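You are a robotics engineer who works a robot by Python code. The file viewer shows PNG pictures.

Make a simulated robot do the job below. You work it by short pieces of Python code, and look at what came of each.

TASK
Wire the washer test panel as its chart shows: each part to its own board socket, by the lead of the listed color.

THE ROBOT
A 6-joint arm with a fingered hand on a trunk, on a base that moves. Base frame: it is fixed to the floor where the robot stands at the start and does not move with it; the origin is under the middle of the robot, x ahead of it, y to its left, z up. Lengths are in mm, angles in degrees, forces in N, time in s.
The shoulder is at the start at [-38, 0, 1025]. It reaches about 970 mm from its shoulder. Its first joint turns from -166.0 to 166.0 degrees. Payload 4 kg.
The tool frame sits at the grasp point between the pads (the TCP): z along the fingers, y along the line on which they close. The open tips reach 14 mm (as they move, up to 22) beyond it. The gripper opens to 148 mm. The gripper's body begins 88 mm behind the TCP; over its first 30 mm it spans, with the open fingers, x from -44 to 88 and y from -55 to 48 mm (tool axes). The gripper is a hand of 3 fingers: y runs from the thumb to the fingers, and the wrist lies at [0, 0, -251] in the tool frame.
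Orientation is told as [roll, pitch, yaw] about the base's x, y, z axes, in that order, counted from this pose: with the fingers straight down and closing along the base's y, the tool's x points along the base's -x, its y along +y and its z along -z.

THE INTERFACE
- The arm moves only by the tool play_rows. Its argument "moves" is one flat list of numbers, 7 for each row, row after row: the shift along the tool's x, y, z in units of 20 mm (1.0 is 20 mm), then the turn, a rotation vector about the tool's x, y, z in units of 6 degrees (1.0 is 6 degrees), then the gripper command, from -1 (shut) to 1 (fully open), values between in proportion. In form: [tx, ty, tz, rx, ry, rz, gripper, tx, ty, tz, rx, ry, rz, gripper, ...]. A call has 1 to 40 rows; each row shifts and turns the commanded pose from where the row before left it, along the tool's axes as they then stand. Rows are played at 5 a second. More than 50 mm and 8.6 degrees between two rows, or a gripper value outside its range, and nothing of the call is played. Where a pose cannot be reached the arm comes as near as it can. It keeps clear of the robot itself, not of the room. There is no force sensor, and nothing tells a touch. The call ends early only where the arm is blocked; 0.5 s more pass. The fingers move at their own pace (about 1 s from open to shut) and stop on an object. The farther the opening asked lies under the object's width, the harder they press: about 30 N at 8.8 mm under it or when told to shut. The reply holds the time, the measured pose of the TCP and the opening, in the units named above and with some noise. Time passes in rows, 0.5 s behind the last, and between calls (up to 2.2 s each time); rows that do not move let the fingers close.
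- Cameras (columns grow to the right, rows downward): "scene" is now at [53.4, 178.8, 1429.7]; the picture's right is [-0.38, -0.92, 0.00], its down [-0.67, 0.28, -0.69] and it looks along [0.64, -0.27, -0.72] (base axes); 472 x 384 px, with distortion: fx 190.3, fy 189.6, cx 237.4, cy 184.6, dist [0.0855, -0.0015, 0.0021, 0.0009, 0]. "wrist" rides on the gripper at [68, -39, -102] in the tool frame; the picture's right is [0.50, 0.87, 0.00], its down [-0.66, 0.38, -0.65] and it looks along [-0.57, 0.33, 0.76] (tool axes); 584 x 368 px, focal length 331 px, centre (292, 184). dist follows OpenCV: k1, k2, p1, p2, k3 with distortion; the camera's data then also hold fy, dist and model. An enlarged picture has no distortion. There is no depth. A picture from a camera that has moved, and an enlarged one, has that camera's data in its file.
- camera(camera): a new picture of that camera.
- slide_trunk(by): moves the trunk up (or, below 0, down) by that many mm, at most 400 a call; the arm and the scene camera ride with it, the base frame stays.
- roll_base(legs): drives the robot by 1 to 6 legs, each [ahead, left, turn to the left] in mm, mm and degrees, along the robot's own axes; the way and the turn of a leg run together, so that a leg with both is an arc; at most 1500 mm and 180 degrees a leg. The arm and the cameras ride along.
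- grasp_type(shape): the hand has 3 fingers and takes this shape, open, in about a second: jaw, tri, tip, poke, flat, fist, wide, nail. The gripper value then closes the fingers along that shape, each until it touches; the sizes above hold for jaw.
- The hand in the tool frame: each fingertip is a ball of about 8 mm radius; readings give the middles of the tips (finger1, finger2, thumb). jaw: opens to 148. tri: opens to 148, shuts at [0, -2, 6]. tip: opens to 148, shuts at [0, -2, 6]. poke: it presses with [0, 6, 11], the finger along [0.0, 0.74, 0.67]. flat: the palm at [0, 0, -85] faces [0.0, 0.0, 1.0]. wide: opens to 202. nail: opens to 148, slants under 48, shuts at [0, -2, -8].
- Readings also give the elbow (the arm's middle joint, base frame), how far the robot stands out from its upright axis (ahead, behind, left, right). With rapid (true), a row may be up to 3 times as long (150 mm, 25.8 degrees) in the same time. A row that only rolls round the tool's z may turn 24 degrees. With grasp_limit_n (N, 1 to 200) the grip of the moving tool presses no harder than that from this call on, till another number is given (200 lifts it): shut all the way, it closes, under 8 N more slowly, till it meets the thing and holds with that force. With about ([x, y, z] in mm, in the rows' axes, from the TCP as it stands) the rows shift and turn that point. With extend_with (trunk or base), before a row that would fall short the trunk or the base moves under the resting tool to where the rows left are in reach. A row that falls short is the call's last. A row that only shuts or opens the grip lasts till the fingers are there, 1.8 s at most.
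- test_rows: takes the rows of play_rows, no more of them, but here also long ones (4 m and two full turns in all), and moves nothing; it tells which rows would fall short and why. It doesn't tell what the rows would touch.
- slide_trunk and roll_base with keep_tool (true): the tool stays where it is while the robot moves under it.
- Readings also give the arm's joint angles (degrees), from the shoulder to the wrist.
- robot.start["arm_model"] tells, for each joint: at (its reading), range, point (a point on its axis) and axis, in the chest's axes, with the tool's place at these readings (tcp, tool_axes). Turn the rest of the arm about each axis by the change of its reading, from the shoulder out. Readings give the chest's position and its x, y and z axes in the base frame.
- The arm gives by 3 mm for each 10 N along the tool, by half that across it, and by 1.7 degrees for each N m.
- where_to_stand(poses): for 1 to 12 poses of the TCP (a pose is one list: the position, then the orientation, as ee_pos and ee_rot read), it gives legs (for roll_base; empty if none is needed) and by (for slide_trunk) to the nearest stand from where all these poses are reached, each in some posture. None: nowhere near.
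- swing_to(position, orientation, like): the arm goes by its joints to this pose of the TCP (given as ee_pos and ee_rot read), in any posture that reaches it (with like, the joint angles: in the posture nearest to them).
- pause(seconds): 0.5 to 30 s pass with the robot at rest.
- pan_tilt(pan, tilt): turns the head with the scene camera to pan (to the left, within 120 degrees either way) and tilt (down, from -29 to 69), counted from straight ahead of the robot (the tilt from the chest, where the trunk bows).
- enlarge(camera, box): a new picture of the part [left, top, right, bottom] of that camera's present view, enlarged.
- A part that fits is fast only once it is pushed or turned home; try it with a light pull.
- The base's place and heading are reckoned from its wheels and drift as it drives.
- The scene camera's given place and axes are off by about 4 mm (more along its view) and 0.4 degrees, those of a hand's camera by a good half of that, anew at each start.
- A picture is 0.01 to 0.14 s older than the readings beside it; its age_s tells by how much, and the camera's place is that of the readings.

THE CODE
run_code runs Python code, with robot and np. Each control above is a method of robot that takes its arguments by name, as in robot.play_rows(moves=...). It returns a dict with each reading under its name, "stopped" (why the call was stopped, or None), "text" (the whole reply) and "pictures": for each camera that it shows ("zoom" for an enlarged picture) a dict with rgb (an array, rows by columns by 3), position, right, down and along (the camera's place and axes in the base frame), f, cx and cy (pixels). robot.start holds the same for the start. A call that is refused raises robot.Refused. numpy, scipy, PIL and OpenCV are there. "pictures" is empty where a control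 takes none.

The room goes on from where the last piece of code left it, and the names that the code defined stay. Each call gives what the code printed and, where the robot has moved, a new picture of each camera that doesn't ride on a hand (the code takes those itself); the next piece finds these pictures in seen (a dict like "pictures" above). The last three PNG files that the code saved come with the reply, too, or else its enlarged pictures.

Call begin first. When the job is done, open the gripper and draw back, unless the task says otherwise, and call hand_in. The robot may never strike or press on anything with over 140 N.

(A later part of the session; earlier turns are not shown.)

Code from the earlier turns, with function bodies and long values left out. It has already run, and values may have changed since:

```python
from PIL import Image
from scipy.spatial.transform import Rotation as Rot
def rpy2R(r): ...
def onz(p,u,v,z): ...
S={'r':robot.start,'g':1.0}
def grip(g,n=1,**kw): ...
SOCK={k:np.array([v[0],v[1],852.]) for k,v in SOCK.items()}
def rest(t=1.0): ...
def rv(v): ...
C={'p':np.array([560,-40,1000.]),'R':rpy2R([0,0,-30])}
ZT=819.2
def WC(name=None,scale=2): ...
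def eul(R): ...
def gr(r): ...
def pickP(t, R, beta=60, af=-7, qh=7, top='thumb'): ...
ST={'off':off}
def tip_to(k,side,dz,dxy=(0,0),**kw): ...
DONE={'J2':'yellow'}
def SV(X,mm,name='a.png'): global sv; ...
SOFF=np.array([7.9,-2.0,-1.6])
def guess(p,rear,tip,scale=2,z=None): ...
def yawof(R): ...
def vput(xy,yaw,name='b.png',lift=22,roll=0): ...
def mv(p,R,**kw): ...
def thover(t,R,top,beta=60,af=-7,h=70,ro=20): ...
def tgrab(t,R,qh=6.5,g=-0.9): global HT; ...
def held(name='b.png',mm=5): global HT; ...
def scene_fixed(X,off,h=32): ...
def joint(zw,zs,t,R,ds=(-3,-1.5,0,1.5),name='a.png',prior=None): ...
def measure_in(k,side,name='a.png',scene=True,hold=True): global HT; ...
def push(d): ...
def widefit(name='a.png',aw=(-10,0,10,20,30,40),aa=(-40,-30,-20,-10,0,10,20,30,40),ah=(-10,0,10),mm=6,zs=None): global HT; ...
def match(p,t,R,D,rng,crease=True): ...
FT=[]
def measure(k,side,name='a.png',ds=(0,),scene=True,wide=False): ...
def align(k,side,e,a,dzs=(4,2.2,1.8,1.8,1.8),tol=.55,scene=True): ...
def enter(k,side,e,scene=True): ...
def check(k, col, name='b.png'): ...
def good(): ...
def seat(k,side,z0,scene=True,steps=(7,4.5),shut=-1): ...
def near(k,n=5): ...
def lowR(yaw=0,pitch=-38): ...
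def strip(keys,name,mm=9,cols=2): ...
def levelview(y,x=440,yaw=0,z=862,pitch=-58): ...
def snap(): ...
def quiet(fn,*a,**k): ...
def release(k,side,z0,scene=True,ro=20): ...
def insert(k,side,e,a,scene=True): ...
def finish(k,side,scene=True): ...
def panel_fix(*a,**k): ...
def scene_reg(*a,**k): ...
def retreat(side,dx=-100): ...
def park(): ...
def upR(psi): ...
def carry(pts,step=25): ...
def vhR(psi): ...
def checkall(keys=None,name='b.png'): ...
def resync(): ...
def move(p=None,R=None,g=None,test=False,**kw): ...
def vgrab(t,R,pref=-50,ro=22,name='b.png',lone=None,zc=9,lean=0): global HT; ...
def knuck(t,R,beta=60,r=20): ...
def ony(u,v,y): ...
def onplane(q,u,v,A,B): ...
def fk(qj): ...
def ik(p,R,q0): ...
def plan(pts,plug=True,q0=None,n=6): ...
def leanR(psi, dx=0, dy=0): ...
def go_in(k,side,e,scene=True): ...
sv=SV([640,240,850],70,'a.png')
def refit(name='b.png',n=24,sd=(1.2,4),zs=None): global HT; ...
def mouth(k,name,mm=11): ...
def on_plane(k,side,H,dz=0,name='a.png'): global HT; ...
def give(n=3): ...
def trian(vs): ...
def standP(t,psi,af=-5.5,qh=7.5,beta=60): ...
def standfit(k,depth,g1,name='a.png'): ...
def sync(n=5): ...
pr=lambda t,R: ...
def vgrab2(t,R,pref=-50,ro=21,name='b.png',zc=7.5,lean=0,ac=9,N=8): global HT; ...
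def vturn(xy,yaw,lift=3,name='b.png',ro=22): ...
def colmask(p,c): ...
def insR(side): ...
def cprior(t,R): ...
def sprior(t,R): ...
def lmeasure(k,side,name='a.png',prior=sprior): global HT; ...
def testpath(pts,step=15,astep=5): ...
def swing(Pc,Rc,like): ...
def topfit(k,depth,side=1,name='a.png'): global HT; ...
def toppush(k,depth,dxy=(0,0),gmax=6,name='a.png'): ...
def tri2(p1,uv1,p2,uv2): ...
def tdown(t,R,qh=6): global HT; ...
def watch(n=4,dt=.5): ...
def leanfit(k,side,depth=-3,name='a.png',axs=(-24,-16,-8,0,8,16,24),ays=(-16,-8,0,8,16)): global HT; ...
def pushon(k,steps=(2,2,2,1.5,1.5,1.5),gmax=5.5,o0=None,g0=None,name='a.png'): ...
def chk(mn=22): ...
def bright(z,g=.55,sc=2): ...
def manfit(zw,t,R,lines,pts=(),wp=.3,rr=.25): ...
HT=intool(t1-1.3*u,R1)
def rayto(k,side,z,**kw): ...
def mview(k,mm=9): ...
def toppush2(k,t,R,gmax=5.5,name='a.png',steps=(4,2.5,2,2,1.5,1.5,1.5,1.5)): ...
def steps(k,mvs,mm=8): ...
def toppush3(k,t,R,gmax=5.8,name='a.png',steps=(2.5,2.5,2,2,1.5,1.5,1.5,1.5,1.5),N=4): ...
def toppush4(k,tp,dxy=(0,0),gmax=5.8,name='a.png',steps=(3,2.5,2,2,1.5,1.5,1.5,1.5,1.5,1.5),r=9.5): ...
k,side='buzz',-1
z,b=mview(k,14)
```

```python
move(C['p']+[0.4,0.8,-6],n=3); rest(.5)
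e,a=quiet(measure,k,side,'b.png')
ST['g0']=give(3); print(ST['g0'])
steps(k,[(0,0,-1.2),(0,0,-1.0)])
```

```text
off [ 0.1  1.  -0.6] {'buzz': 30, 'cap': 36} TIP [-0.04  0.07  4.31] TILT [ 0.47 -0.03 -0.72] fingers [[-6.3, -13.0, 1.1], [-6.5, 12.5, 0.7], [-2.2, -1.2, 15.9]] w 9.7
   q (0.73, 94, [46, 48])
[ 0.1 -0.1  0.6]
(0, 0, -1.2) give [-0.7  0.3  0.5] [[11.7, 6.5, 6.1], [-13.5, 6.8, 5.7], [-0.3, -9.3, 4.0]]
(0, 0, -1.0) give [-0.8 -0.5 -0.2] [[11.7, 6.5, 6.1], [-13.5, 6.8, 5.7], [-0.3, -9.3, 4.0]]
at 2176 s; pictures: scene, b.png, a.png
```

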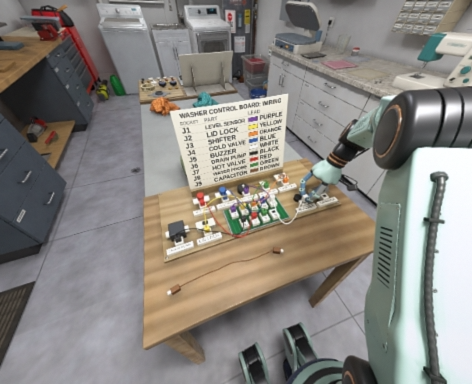

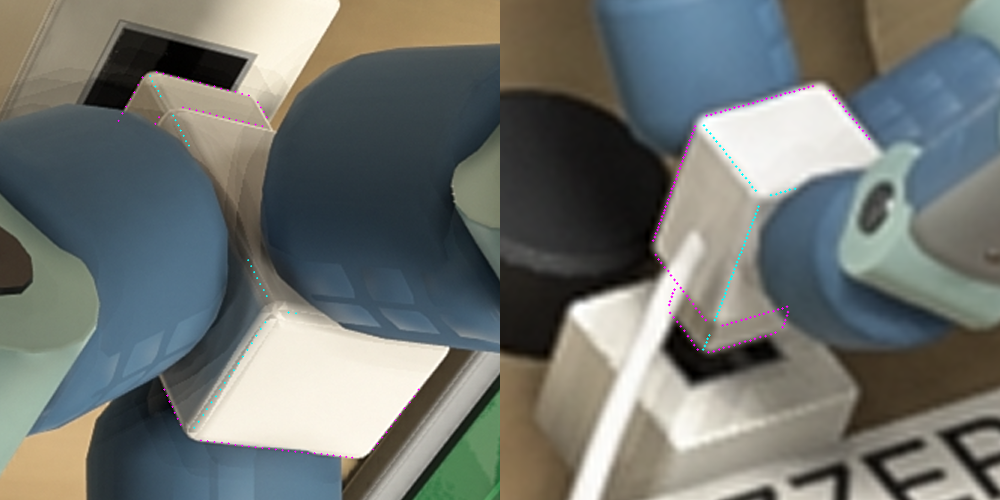

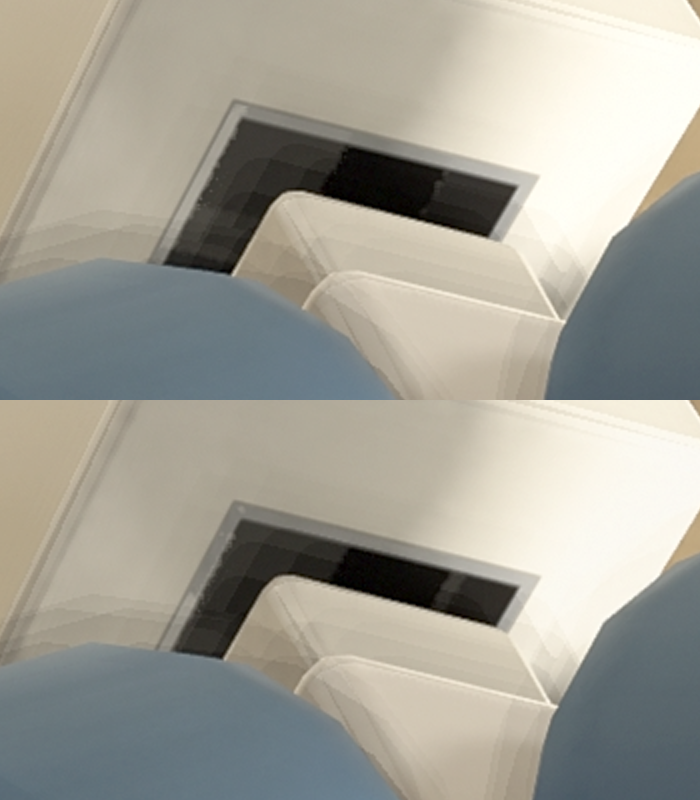

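```python
steps(k,[(0,0,-1.2),(0,0,-1.1),(0,0,-1.1)])
```

```text
(0, 0, -1.2) give [-0.3  0.   0. ] [[11.7, 6.5, 6.1], [-13.5, 6.8, 5.7], [-0.3, -9.3, 4.0]]
(0, 0, -1.1) give [ 0.4 -0.1 -0.7] [[11.7, 6.5, 6.1], [-13.5, 6.8, 5.7], [-0.3, -9.3, 4.0]]
(0, 0, -1.1) give [ 0.1 -0.8  0.7] [[11.7, 6.5, 6.1], [-13.5, 6.8, 5.7], [-0.3, -9.3, 4.0]]
at 2181 s; pictures: scene, a.png
```

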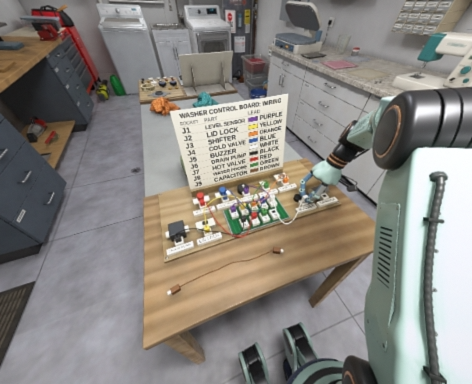

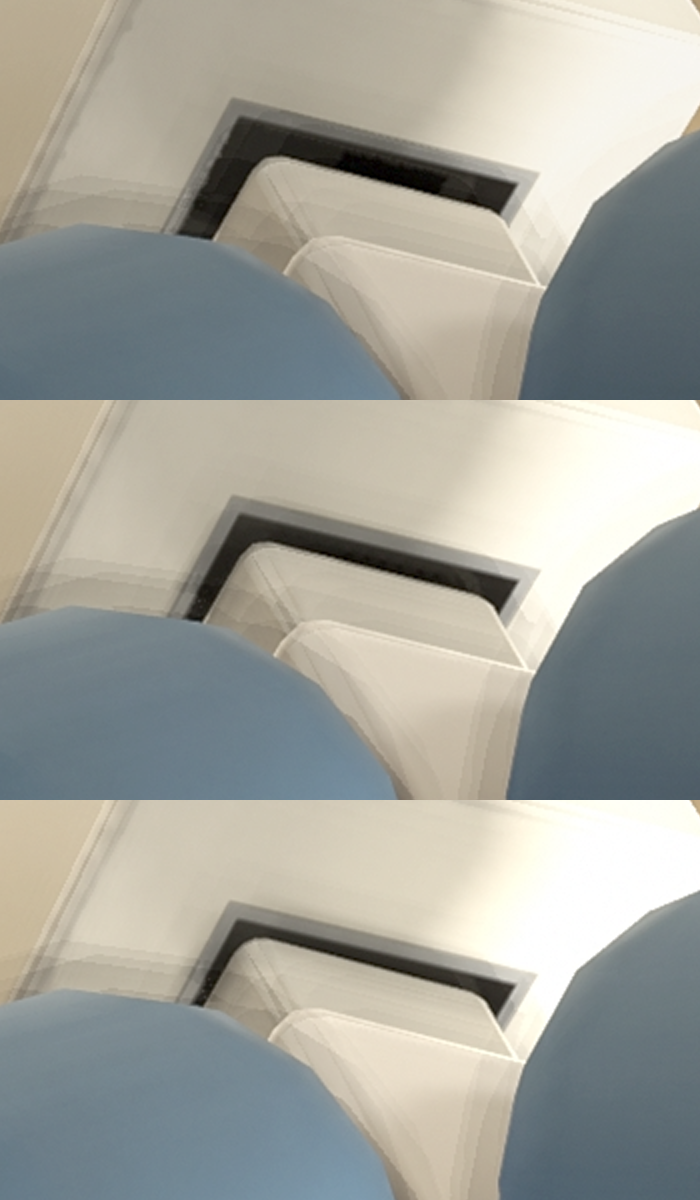

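```python
steps(k,[(0,0.2,-1.5),(0,0.3,-2.0)])
```

```text
(0, 0.2, -1.5) give [ 0.5 -1.8  0.5] [[11.7, 6.5, 6.1], [-13.5, 6.8, 5.7], [-0.3, -9.3, 4.0]]
(0, 0.3, -2.0) give [ 0.7 -1.1  1.6] [[11.7, 6.5, 6.1], [-13.5, 6.8, 5.7], [-0.3, -9.3, 4.0]]
at 2185 s; pictures: scene, a.png
```

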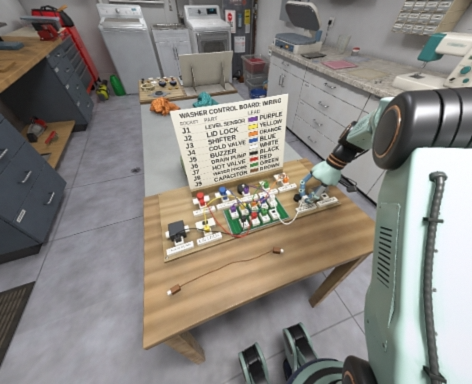

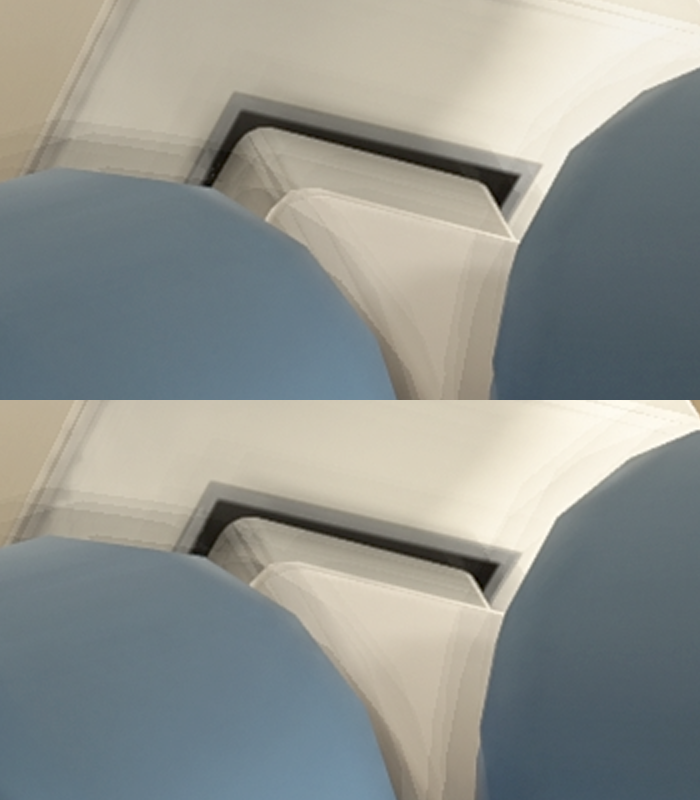

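```python
grip(-0.91,grasp_limit_n=10); rest(.5)
steps(k,[(0,0.5,-1.5),(0,0.5,-1.5)])
e,a=quiet(measure,k,side,'b.png')
```

```text
(0, 0.5, -1.5) give [ 1.  -1.2  2.3] [[11.7, 6.5, 6.1], [-12.2, 6.7, 5.8], [-0.2, -6.9, 4.3]]
(0, 0.5, -1.5) give [-0.5 -1.   2.9] [[11.7, 6.5, 6.1], [-13.2, 7.0, 6.4], [-0.1, -7.7, 3.9]]
  off [ 0.1  1.  -0.6] {} TIP [-0.98  0.56 -6.26] TILT [-1.88  0.93 -1.12] fingers [[-4.7, -12.2, 0.4], [-4.6, 12.7, 0.2], [-0.8, -0.7, 14.4]] w 9.5
   q (0.65, 59, [32, 27])
at 2189 s; pictures: scene, a.png, b.png
```

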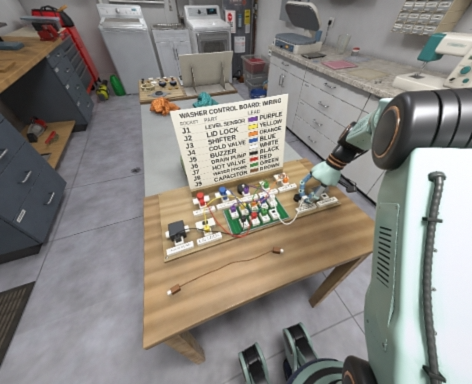

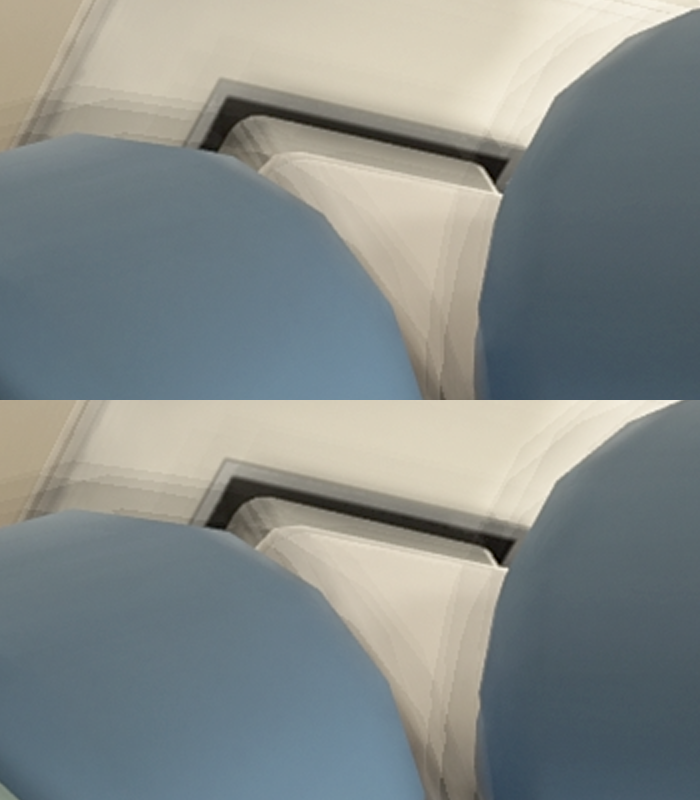

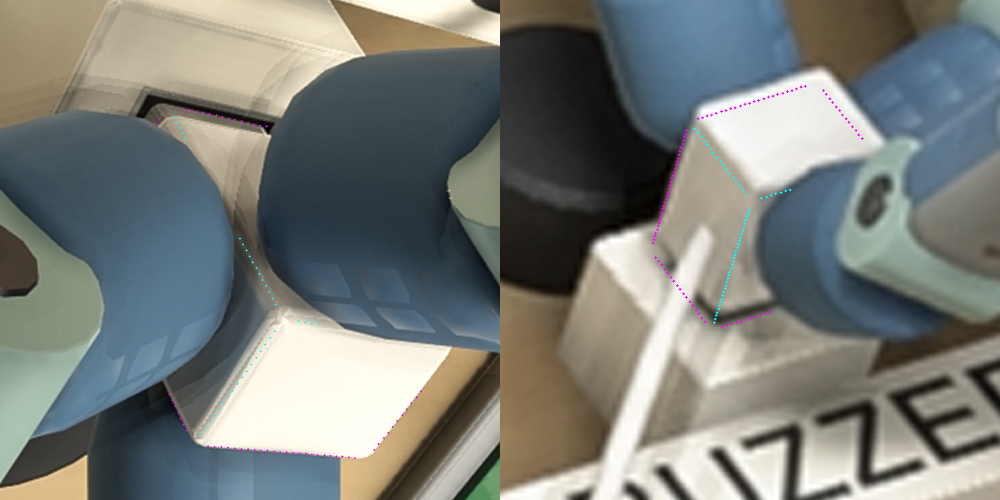

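```python
move(C['p']+[0,-1,2.3],n=2); rest(.5)
grip(gr(17),grasp_limit_n=200); grip(gr(21)); rest(.5); print(S['r']['fingertips'])
f=np.array(S['r']['fingertips']); assert np.linalg.norm(f[:,:2],axis=1).min()>17
move(C['p']+[0,0,13],n=3); move(C['p']+[0,0,12],n=2)
Rv=rpy2R([0,0,0]); X=SOCK[k]+ST['off']; top=X[2]+33.15-4.7
mv([X[0],X[1],top+26],Rv,step=6,astep=4); rest(.5)
ST['off']=panel_fix(near(k,7),ST['off'],ref=k)
t,R=leanfit(k,-1,depth=-4.7,axs=(-8,0,8),ays=(-8,0,8))
```

```text
[[17.8, 10.1, 5.6], [-17.4, 10.5, 5.8], [-0.5, -21.5, 6.3]]
  off [ 0.1  1.  -0.6] {} tip [ 1.5   1.23 -3.93] tilt [-1.23 -1.04 -0.35] (0.99, 74, [74]) centre [ 1.12  1.69 17.16]
at 2197 s; pictures: scene, a.png
```

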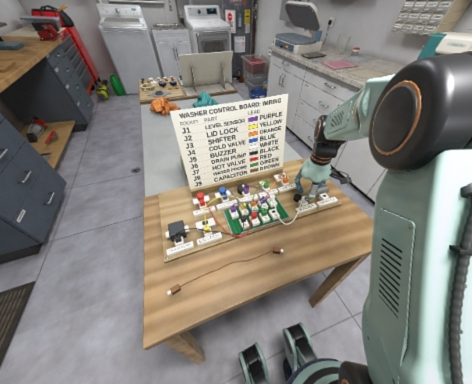

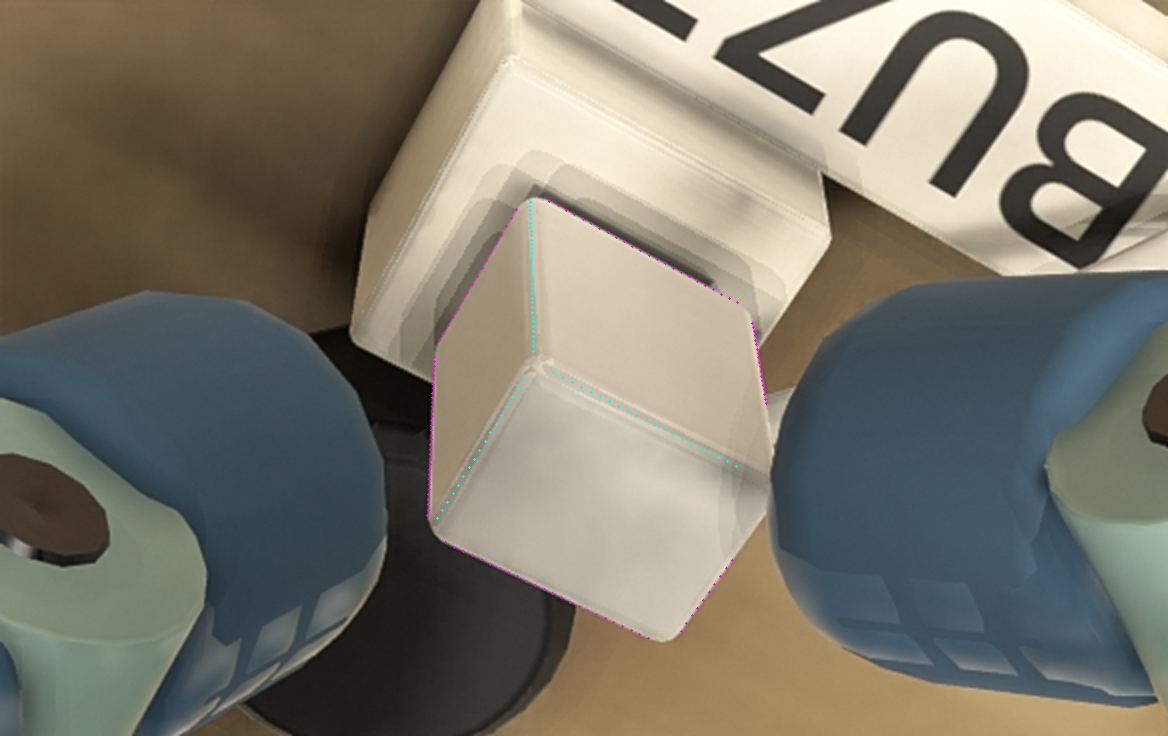

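```python
tp=t-R[:,0]*12.05; print(tp-X)
toppush4(k,tp+[-.8,0.5,0.5],dxy=(-.3,-1),r=10.2,name='b.png')
t,R=leanfit(k,-1,depth=-9.3,axs=(-4,0,4),ays=(-4,0,4))
```

```text
[ 0.9   1.95 29.21]
[[9.0, 4.4, 6.0], [-9.2, 5.7, 6.1], [0.5, -10.2, 5.4]]
cmd 897.0 give [-0.3  1.6  1.1] depth~-3.3 [[9.0, 4.4, 6.0], [-9.6, 4.7, 5.0], [0.5, -10.2, 5.4]]
cmd 894.5 give [0.3 1.6 3.1] depth~-3.8 [[7.8, 5.0, 5.8], [-9.6, 4.7, 5.0], [0.5, -10.2, 5.4]]
cmd 892.5 give [-0.1  2.   2.6] depth~-6.3 [[7.8, 5.0, 5.8], [-9.6, 4.7, 5.0], [0.5, -10.2, 5.4]]
cmd 890.5 give [1.  0.4 4. ] depth~-6.9 [[10.8, 4.9, 6.9], [-9.6, 4.7, 5.0], [0.5, -10.2, 5.4]]
cmd 889.0 give [-0.4  1.2  3. ] depth~-9.4 [[8.5, 5.3, 6.5], [-10.2, 4.9, 6.1], [0.5, -10.2, 5.4]]
cmd 887.5 give [0.  2.4 5.4] depth~-8.5 [[8.5, 5.3, 6.5], [-8.5, 5.4, 5.8], [0.5, -10.2, 5.4]]
cmd 886.0 give [0.4 0.2 5.6] depth~-9.8 [[8.5, 5.3, 6.5], [-8.5, 5.4, 5.8], [0.5, -10.2, 5.4]]
cmd 884.5 give [0.4 0.7 6.6] depth~-10.3 [[7.0, 4.4, 4.3], [-7.5, 2.4, 4.6], [0.5, -10.2, 5.4]]
[[18.3, 9.9, 5.8], [-18.3, 11.0, 6.4], [-0.4, -21.2, 6.1]]
tip [ 1.01  1.18 -9.58] tilt [ 0.57 -0.82  0.77] (0.99, 79, [79]) centre [ 0.7   0.97 11.52]
at 2219 s; pictures: scene, b.png, a.png
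```

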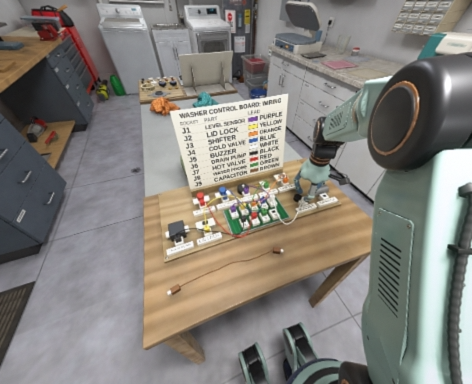

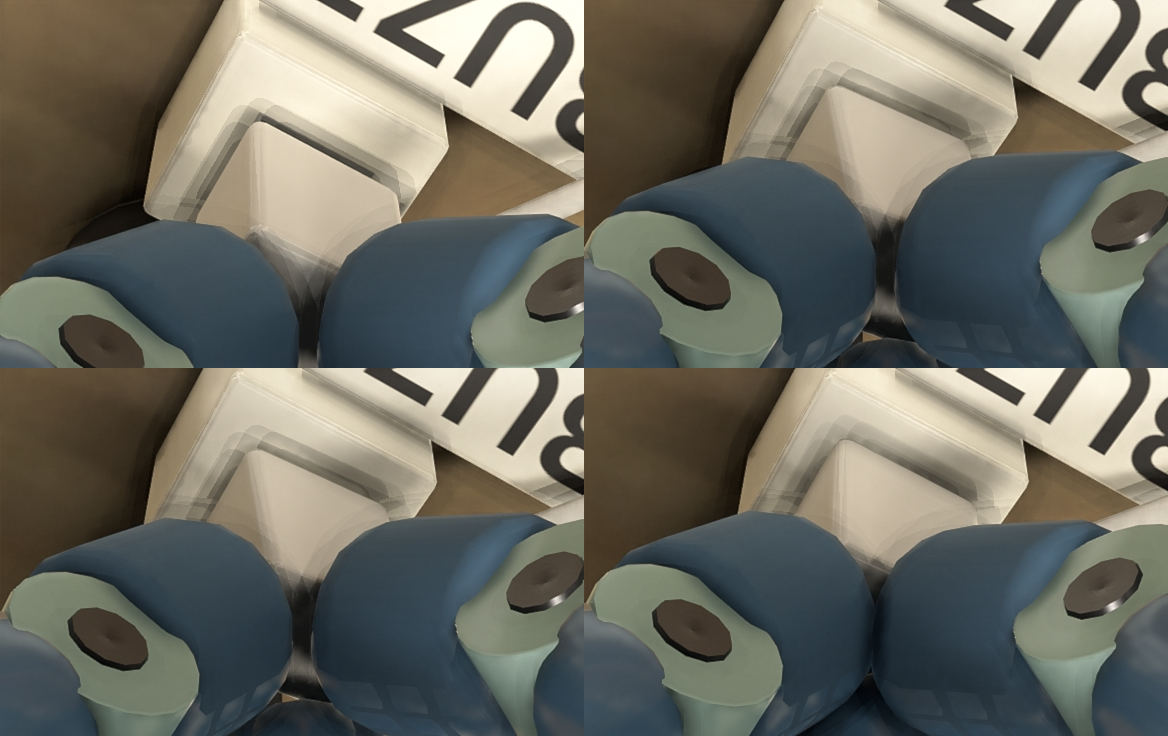

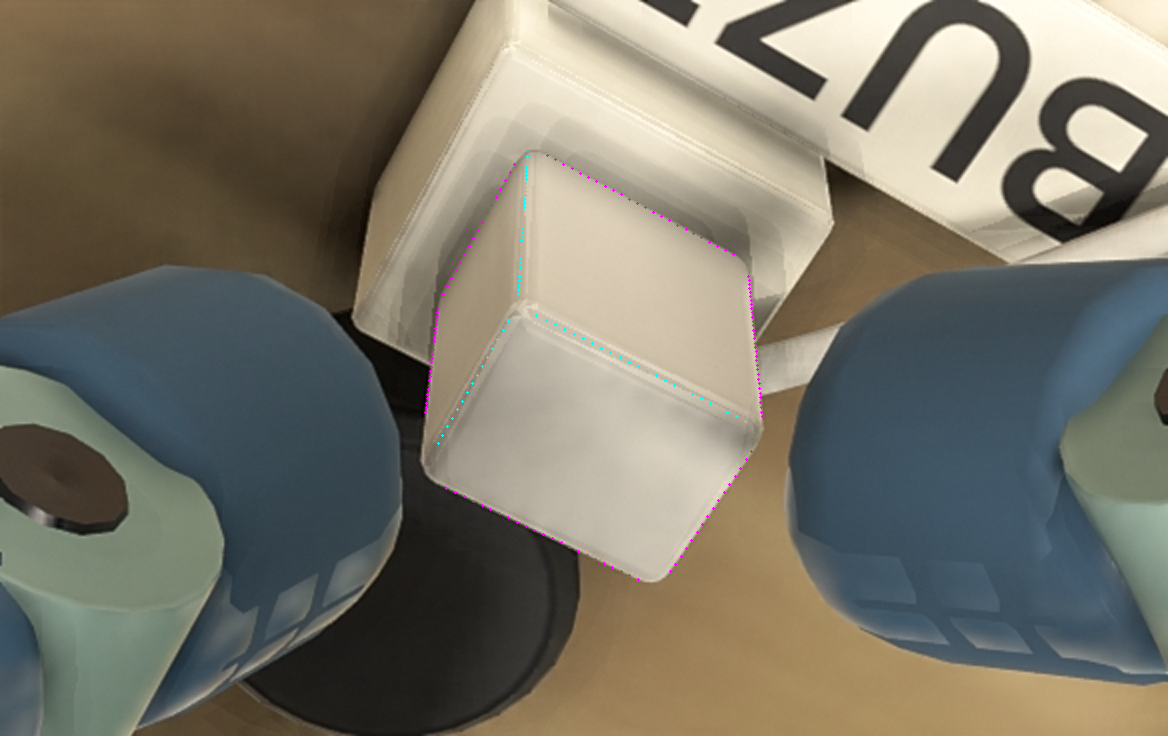

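```python
DONE['buzz']='white'
move(C['p']+[0,0,45],step=12)
mv([520,-200,1000],rpy2R([0,0,0]),step=30)
SV([520,60,825],300,'a.png')
```

```text
at 2221 s; pictures: scene, a.png
```

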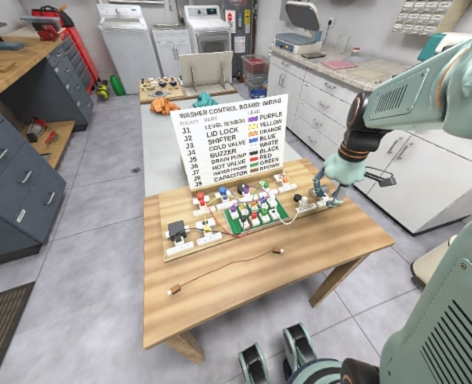

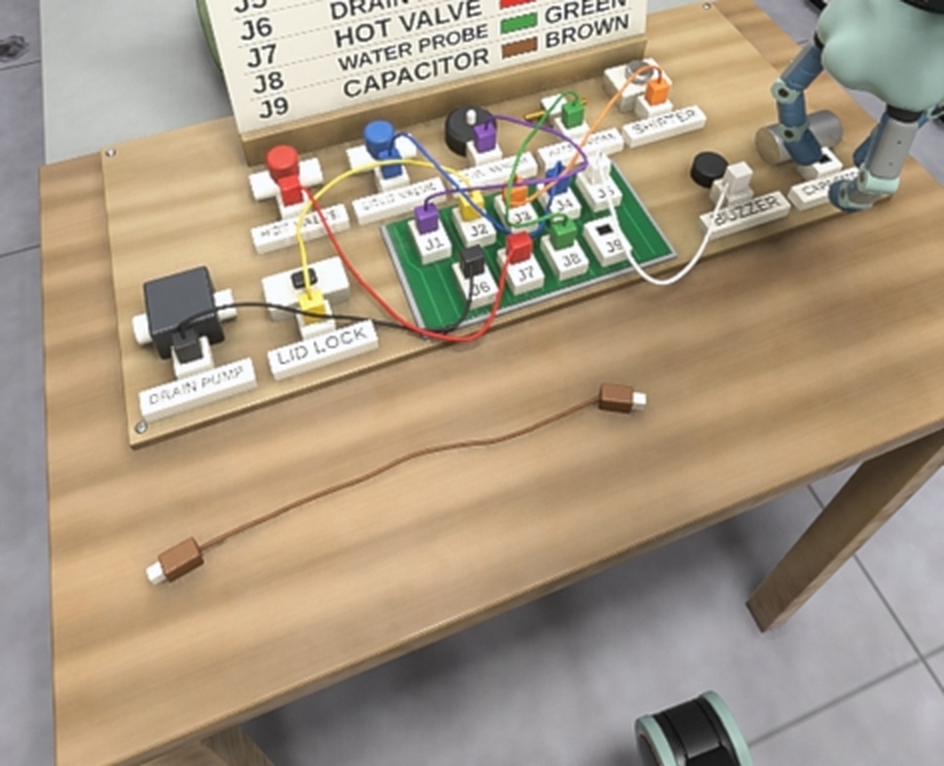

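```python
ST['col']='brown'
SV([490,-45,828],60,'a.png')
print(sv['rgb'].shape)
```

```text
(383, 472, 3)
at 2221 s; pictures: a.png
```

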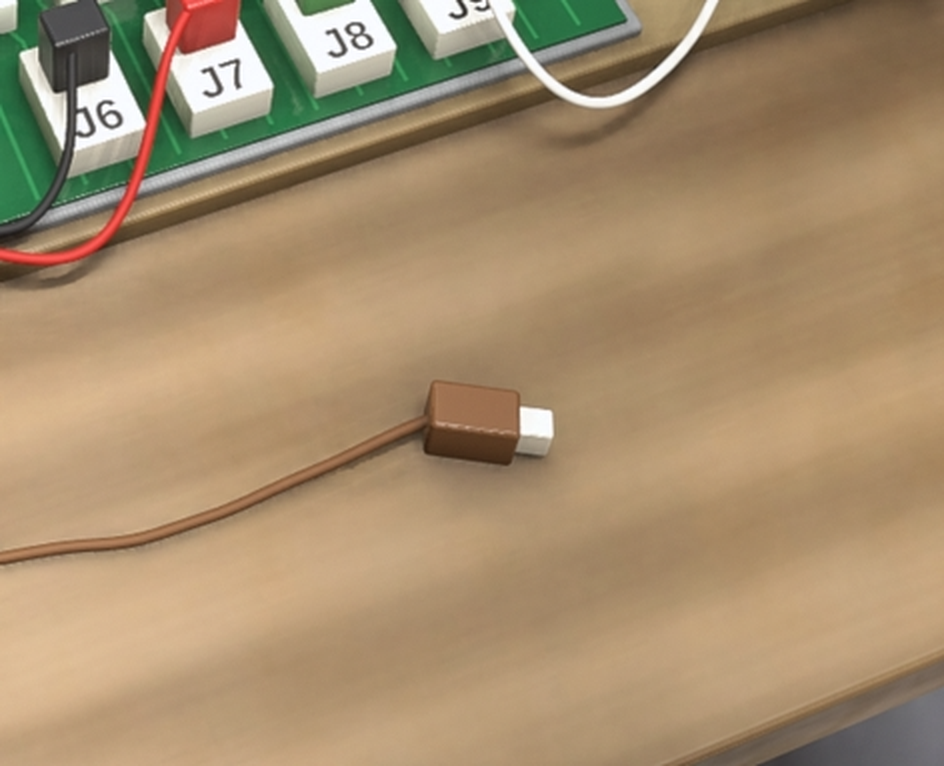

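```python
t,R=guess(sv,(428,416),(553,432))
knuck(t,R,58)
P,Rt=pickP(t,R,58,-7,6,'thumb'); print(P,eul(Rt) , 'wrist',P-251*Rt[:,2], np.linalg.norm(P-251*Rt[:,2]-[155,0,1025]))
```

```text
[488.53 -41.47 828.2 ] -117.9 33.7
[[477.0, -26.0, 825.0], [477.0, -5.0, 830.0], [475.0, 30.0, 836.0], [503.0, 59.0, 868.0]]
[[508.0, -42.0, 825.0], [525.0, -31.0, 830.0], [556.0, -13.0, 836.0], [564.0, 27.0, 868.0]]
[492.24 -34.47 837.11] [-122.     0.   152.1] wrist [591.86 153.65 970.12] 466.3278007992611
at 2221 s; pictures: none, as the robot has not moved
```

```python
mv([520,-60,960],[0,0,0],g=gr(24))
t,R=thover(t,R,'thumb',beta=58)
SV([540,0,850],110,'b.png')
```

```text
plug [488.55 -39.58 828.72] [   0.18   -0.75 -118.6 ] (0.98, 50, [50])
at 2227 s; pictures: scene, a.png, b.png
```

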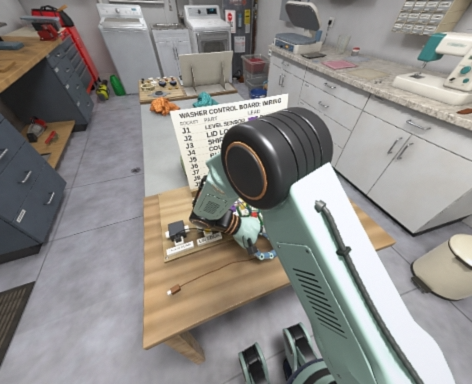

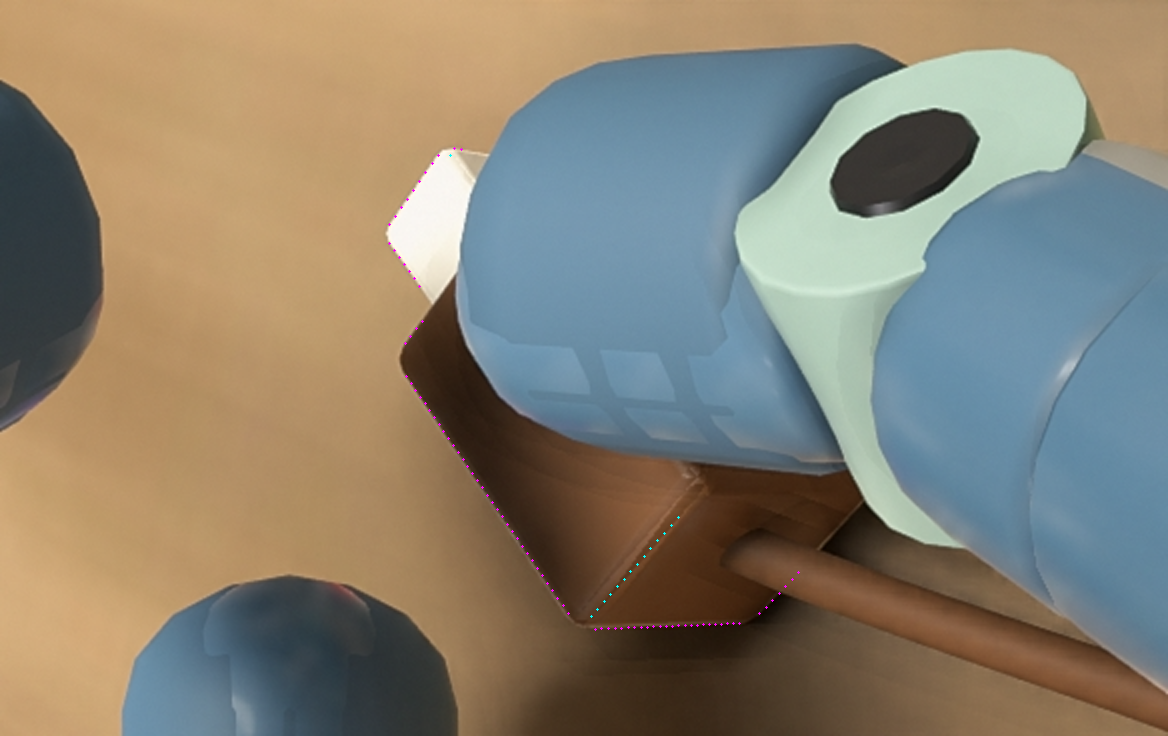

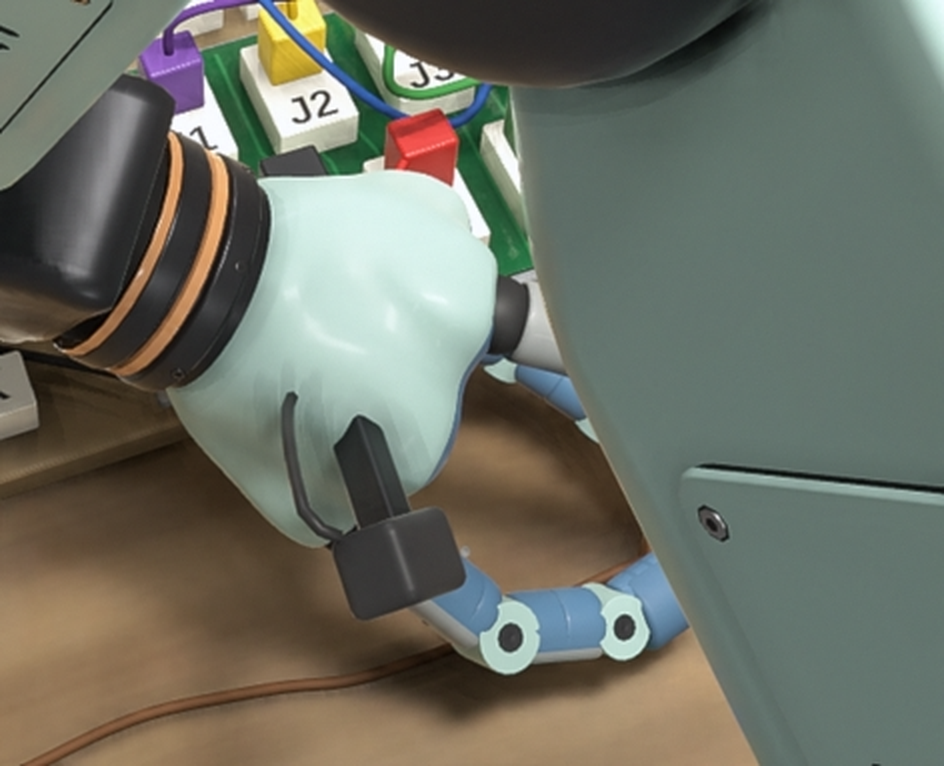

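```python
q=dict(sv); q['position']=np.array(sv['position'])+SOFF
for u,v in [(640,555),(590,580),(440,650),(350,680),(200,692),(100,725),(20,765)]:
    print(onz(q,u/2,v/2,ZT+2).round(0))
knuck(t,R,58); knuck(t,R,58,r=13)
```

```text
[498. -33. 821.]
[496. -16. 821.]
[492.  31. 821.]
[493.  57. 821.]
[503.  97. 821.]
[504. 125. 821.]
[501. 148. 821.]
[[477.0, -24.0, 826.0], [477.0, -3.0, 831.0], [475.0, 32.0, 837.0], [504.0, 61.0, 869.0]]
[[508.0, -41.0, 826.0], [525.0, -29.0, 831.0], [556.0, -12.0, 837.0], [565.0, 28.0, 869.0]]
[[482.0, -29.0, 829.0], [482.0, -8.0, 834.0], [480.0, 28.0, 840.0], [504.0, 61.0, 869.0]]
[[501.0, -39.0, 829.0], [519.0, -28.0, 834.0], [550.0, -10.0, 840.0], [565.0, 28.0, 869.0]]
at 2227 s; pictures: none, as the robot has not moved
```

```python
t,R=tdown(t,R,6)
print(give(2))
```

```text
plug [488.38 -39.87 828.04] [  -0.13   -0.7  -119.  ] (0.96, 81, [81])
plug [488.12 -40.95 826.67] [   0.32   -0.97 -119.14] (0.93, 68, [68])
open [[-8.9, -17.4, 1.2], [-7.9, 16.4, 0.3], [7.0, -0.1, 24.1]] [[17.1, 7.9, 5.0], [-16.7, 7.9, 6.3], [-0.1, -20.1, 5.8]]
[0.5 0.4 1.8]
at 2230 s; pictures: scene, a.png
```

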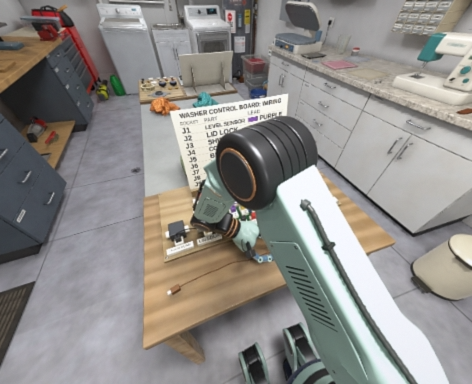

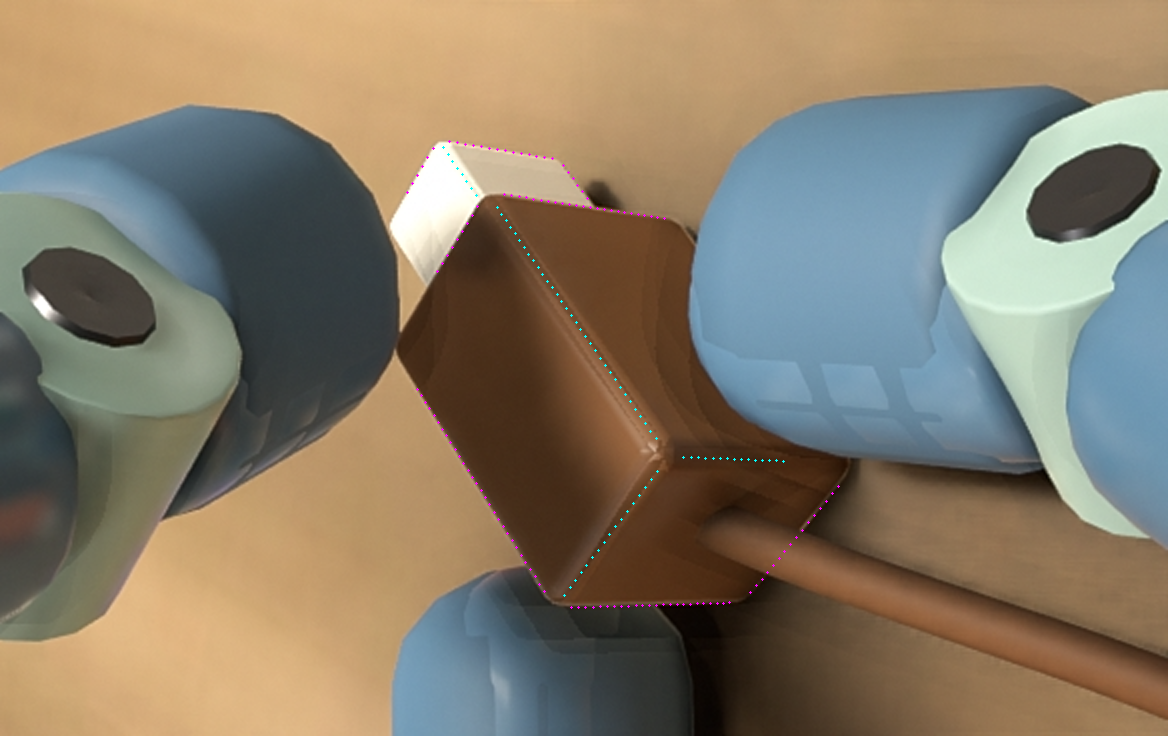

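```python
grip(-0.91,grasp_limit_n=7); watch(2)
move(C['p']+[0,0,7],n=3); watch(2); chk()
t,R=held('a.png')
```

```text
13.9 [[13.6, 4.4, 4.9], [-13.3, 5.9, 5.1], [-0.3, -12.0, 4.4]]
13.9 [[13.6, 4.4, 4.9], [-13.3, 5.9, 5.1], [-0.3, -12.0, 4.4]]
13.5 [[13.6, 4.4, 4.9], [-13.3, 5.9, 5.1], [-0.6, -10.4, 4.6]]
13.6 [[13.0, 5.9, 4.8], [-13.3, 5.9, 5.1], [-0.6, -10.4, 4.6]]
held [-1.53  3.39 11.82] lean 28.5 [[-7.1, -14.6, 1.2], [-7.3, 11.7, 1.0], [0.2, -0.9, 15.6]] 13.6
at 2234 s; pictures: scene, a.png
```

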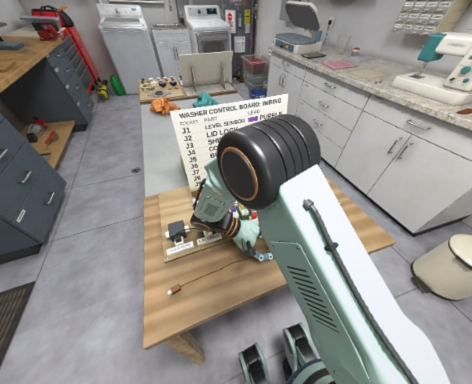

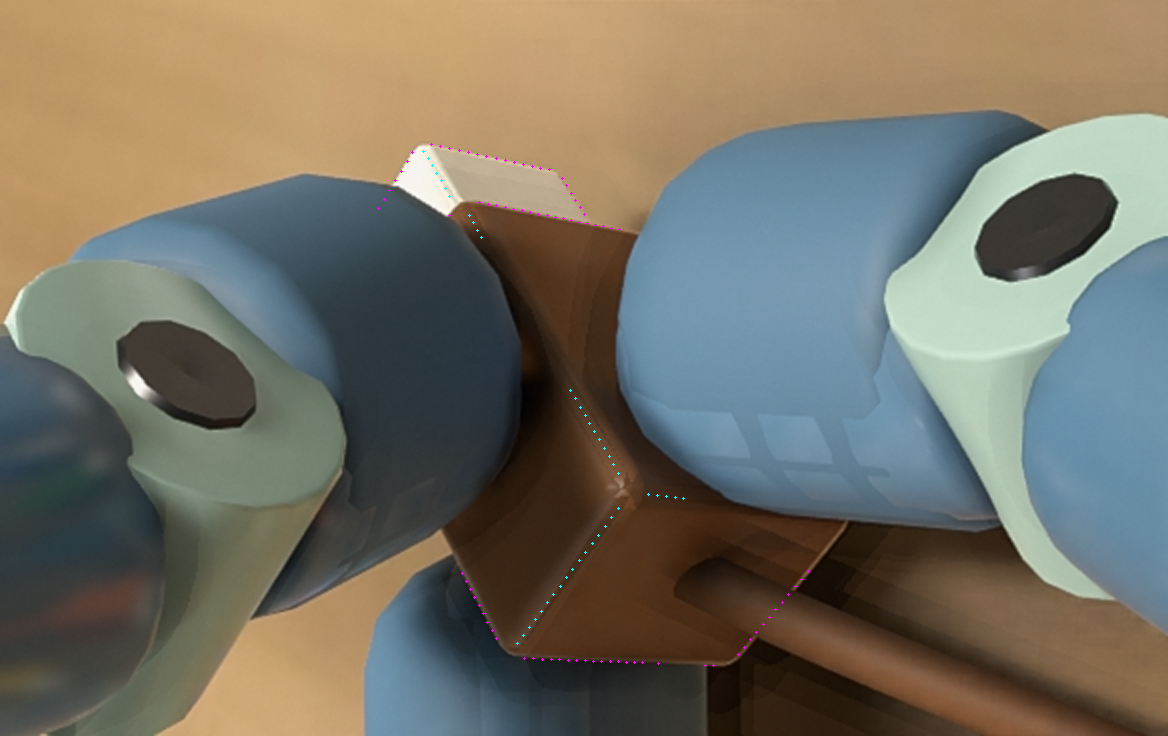

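```python
Rn=rv([0,0,np.radians(-90-yawof(R))])@R
plan([([490,-60,852],R),([500,-120,855],Rn),([505,-185,855],Rn),([530,-160,905],vhR(270)),([600,-100,925],insR(-1))])
carry([([490,-55,852],R)],step=8); chk()
carry([([500,-120,855],Rn)],step=10); chk()
carry([([505,-185,855],Rn)],step=10); chk(); rest(.5)
t,R=held('b.png'); SV([520,0,825],260,'a.png')
```

```text
[493. -52. 861.] [-17.  30. 113. -39.  80. -16.] margin 34 err 0.0
[ 498. -112.  864.] [-17.  22. 133. -68.  66. -15.] margin 14 err 0.0
[ 503. -177.  864.] [ -6.  21. 135. -77.  61. -15.] margin 12 err 0.0
[ 528. -163.  917.] [  25.    5.  119.    6.   47. -119.] margin 13 err 0.0
[ 598. -109.  934.] [  29.   17.  102.   33.   69. -136.] margin 31 err 0.0
held [-1.48  3.87 11.68] lean 26.7 [[-7.1, -14.5, 1.3], [-6.7, 11.8, 1.1], [0.1, -0.9, 15.9]] 14.1
at 2240 s; pictures: scene, b.png, a.png
```

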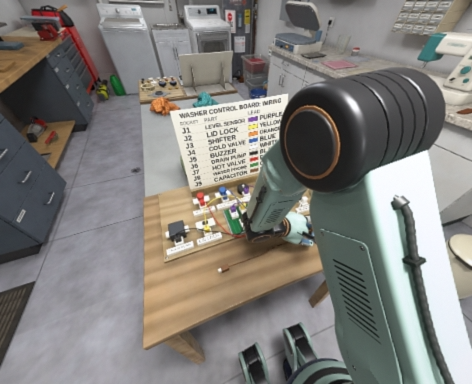

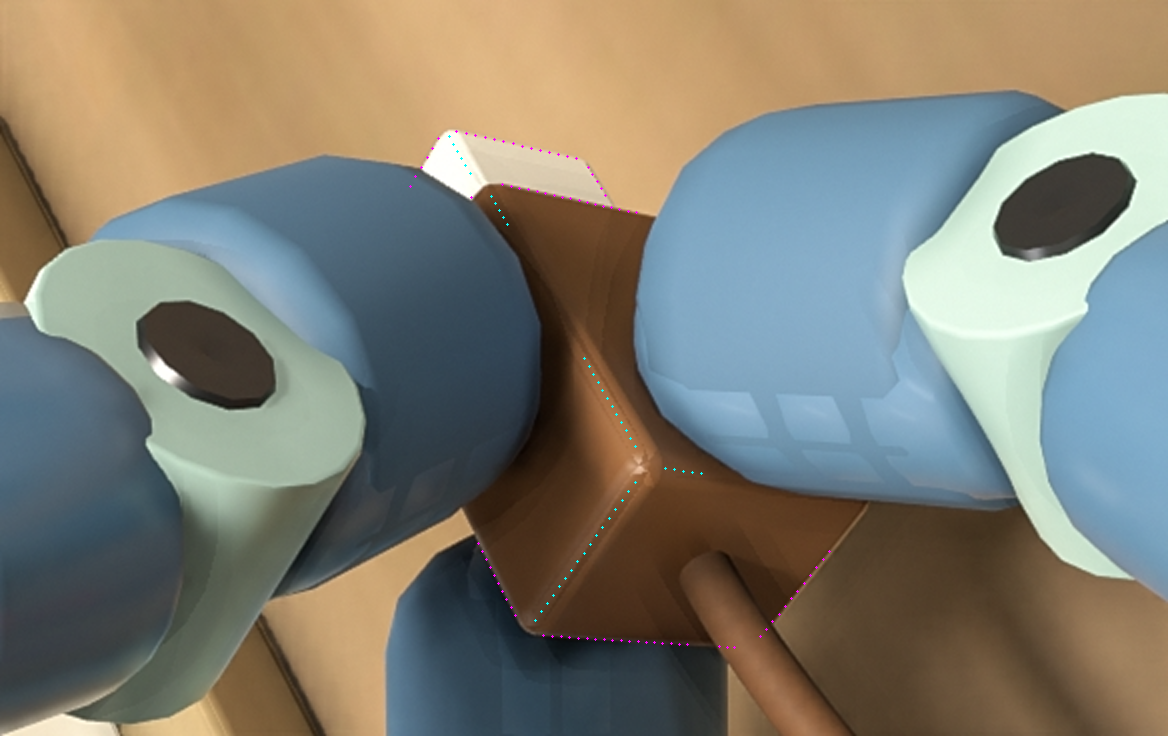

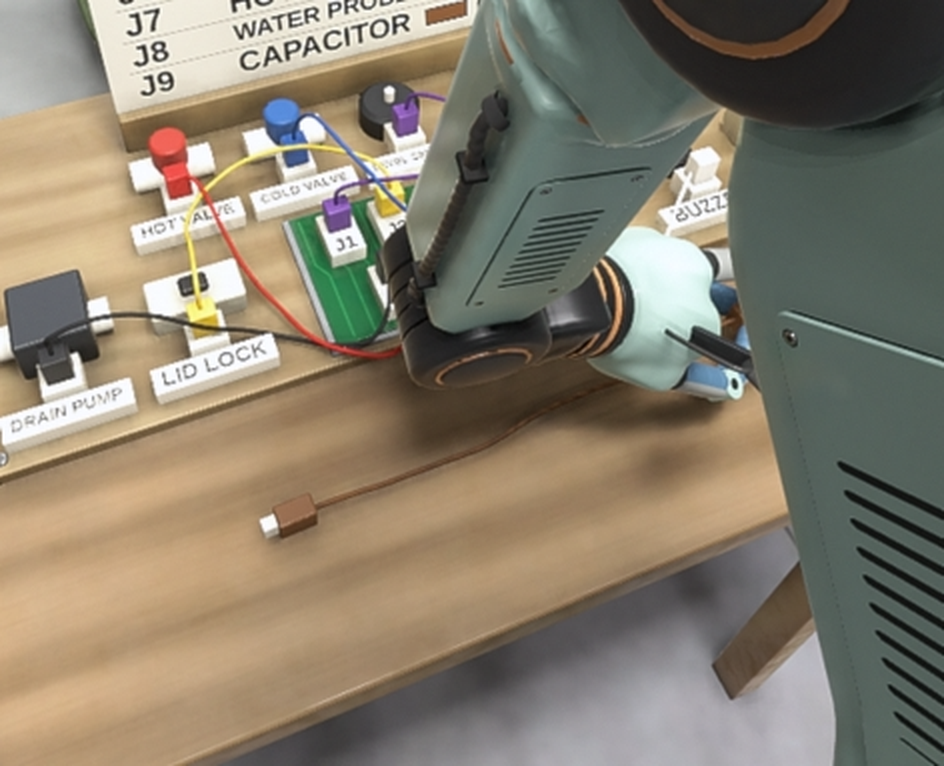

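```python
t,R=guess(sv,(316,505),(262,527)); tO,RO=t,R
Rh=C['R']@HT[1]
Rm=Rh@rv(0.5*Rot.from_matrix(Rh.T@vhR(270)).as_rotvec())
path=[([512,-170,880],Rm),([530,-148,908],vhR(270)),([575,-110,925],leanR(270,0,-15))]
plan(path)
for p_ in path: carry([p_],step=8); chk()
rest(.5); t,R=held('b.png'); SV([580,-50,850],170,'a.png'); WC('c.png')
```

```text
[492.8  134.27 828.2 ] 92.2 34.3
[ 510. -168.  892.] [  8.   4. 131. -46.  39. -60.] margin 12 err 0.0
[ 529. -152.  920.] [  24.    4.  120.    6.   47. -118.] margin 18 err 0.0
[ 574. -117.  935.] [  25.   10.  109.   21.   60. -127.] margin 29 err 0.0
held [-1.12  3.93 11.65] lean 24.7 [[-7.1, -13.2, 0.7], [-6.7, 12.2, 1.1], [-0.4, -0.7, 16.0]] 13.1
at 2245 s; pictures: scene, b.png, a.png, c.png
```

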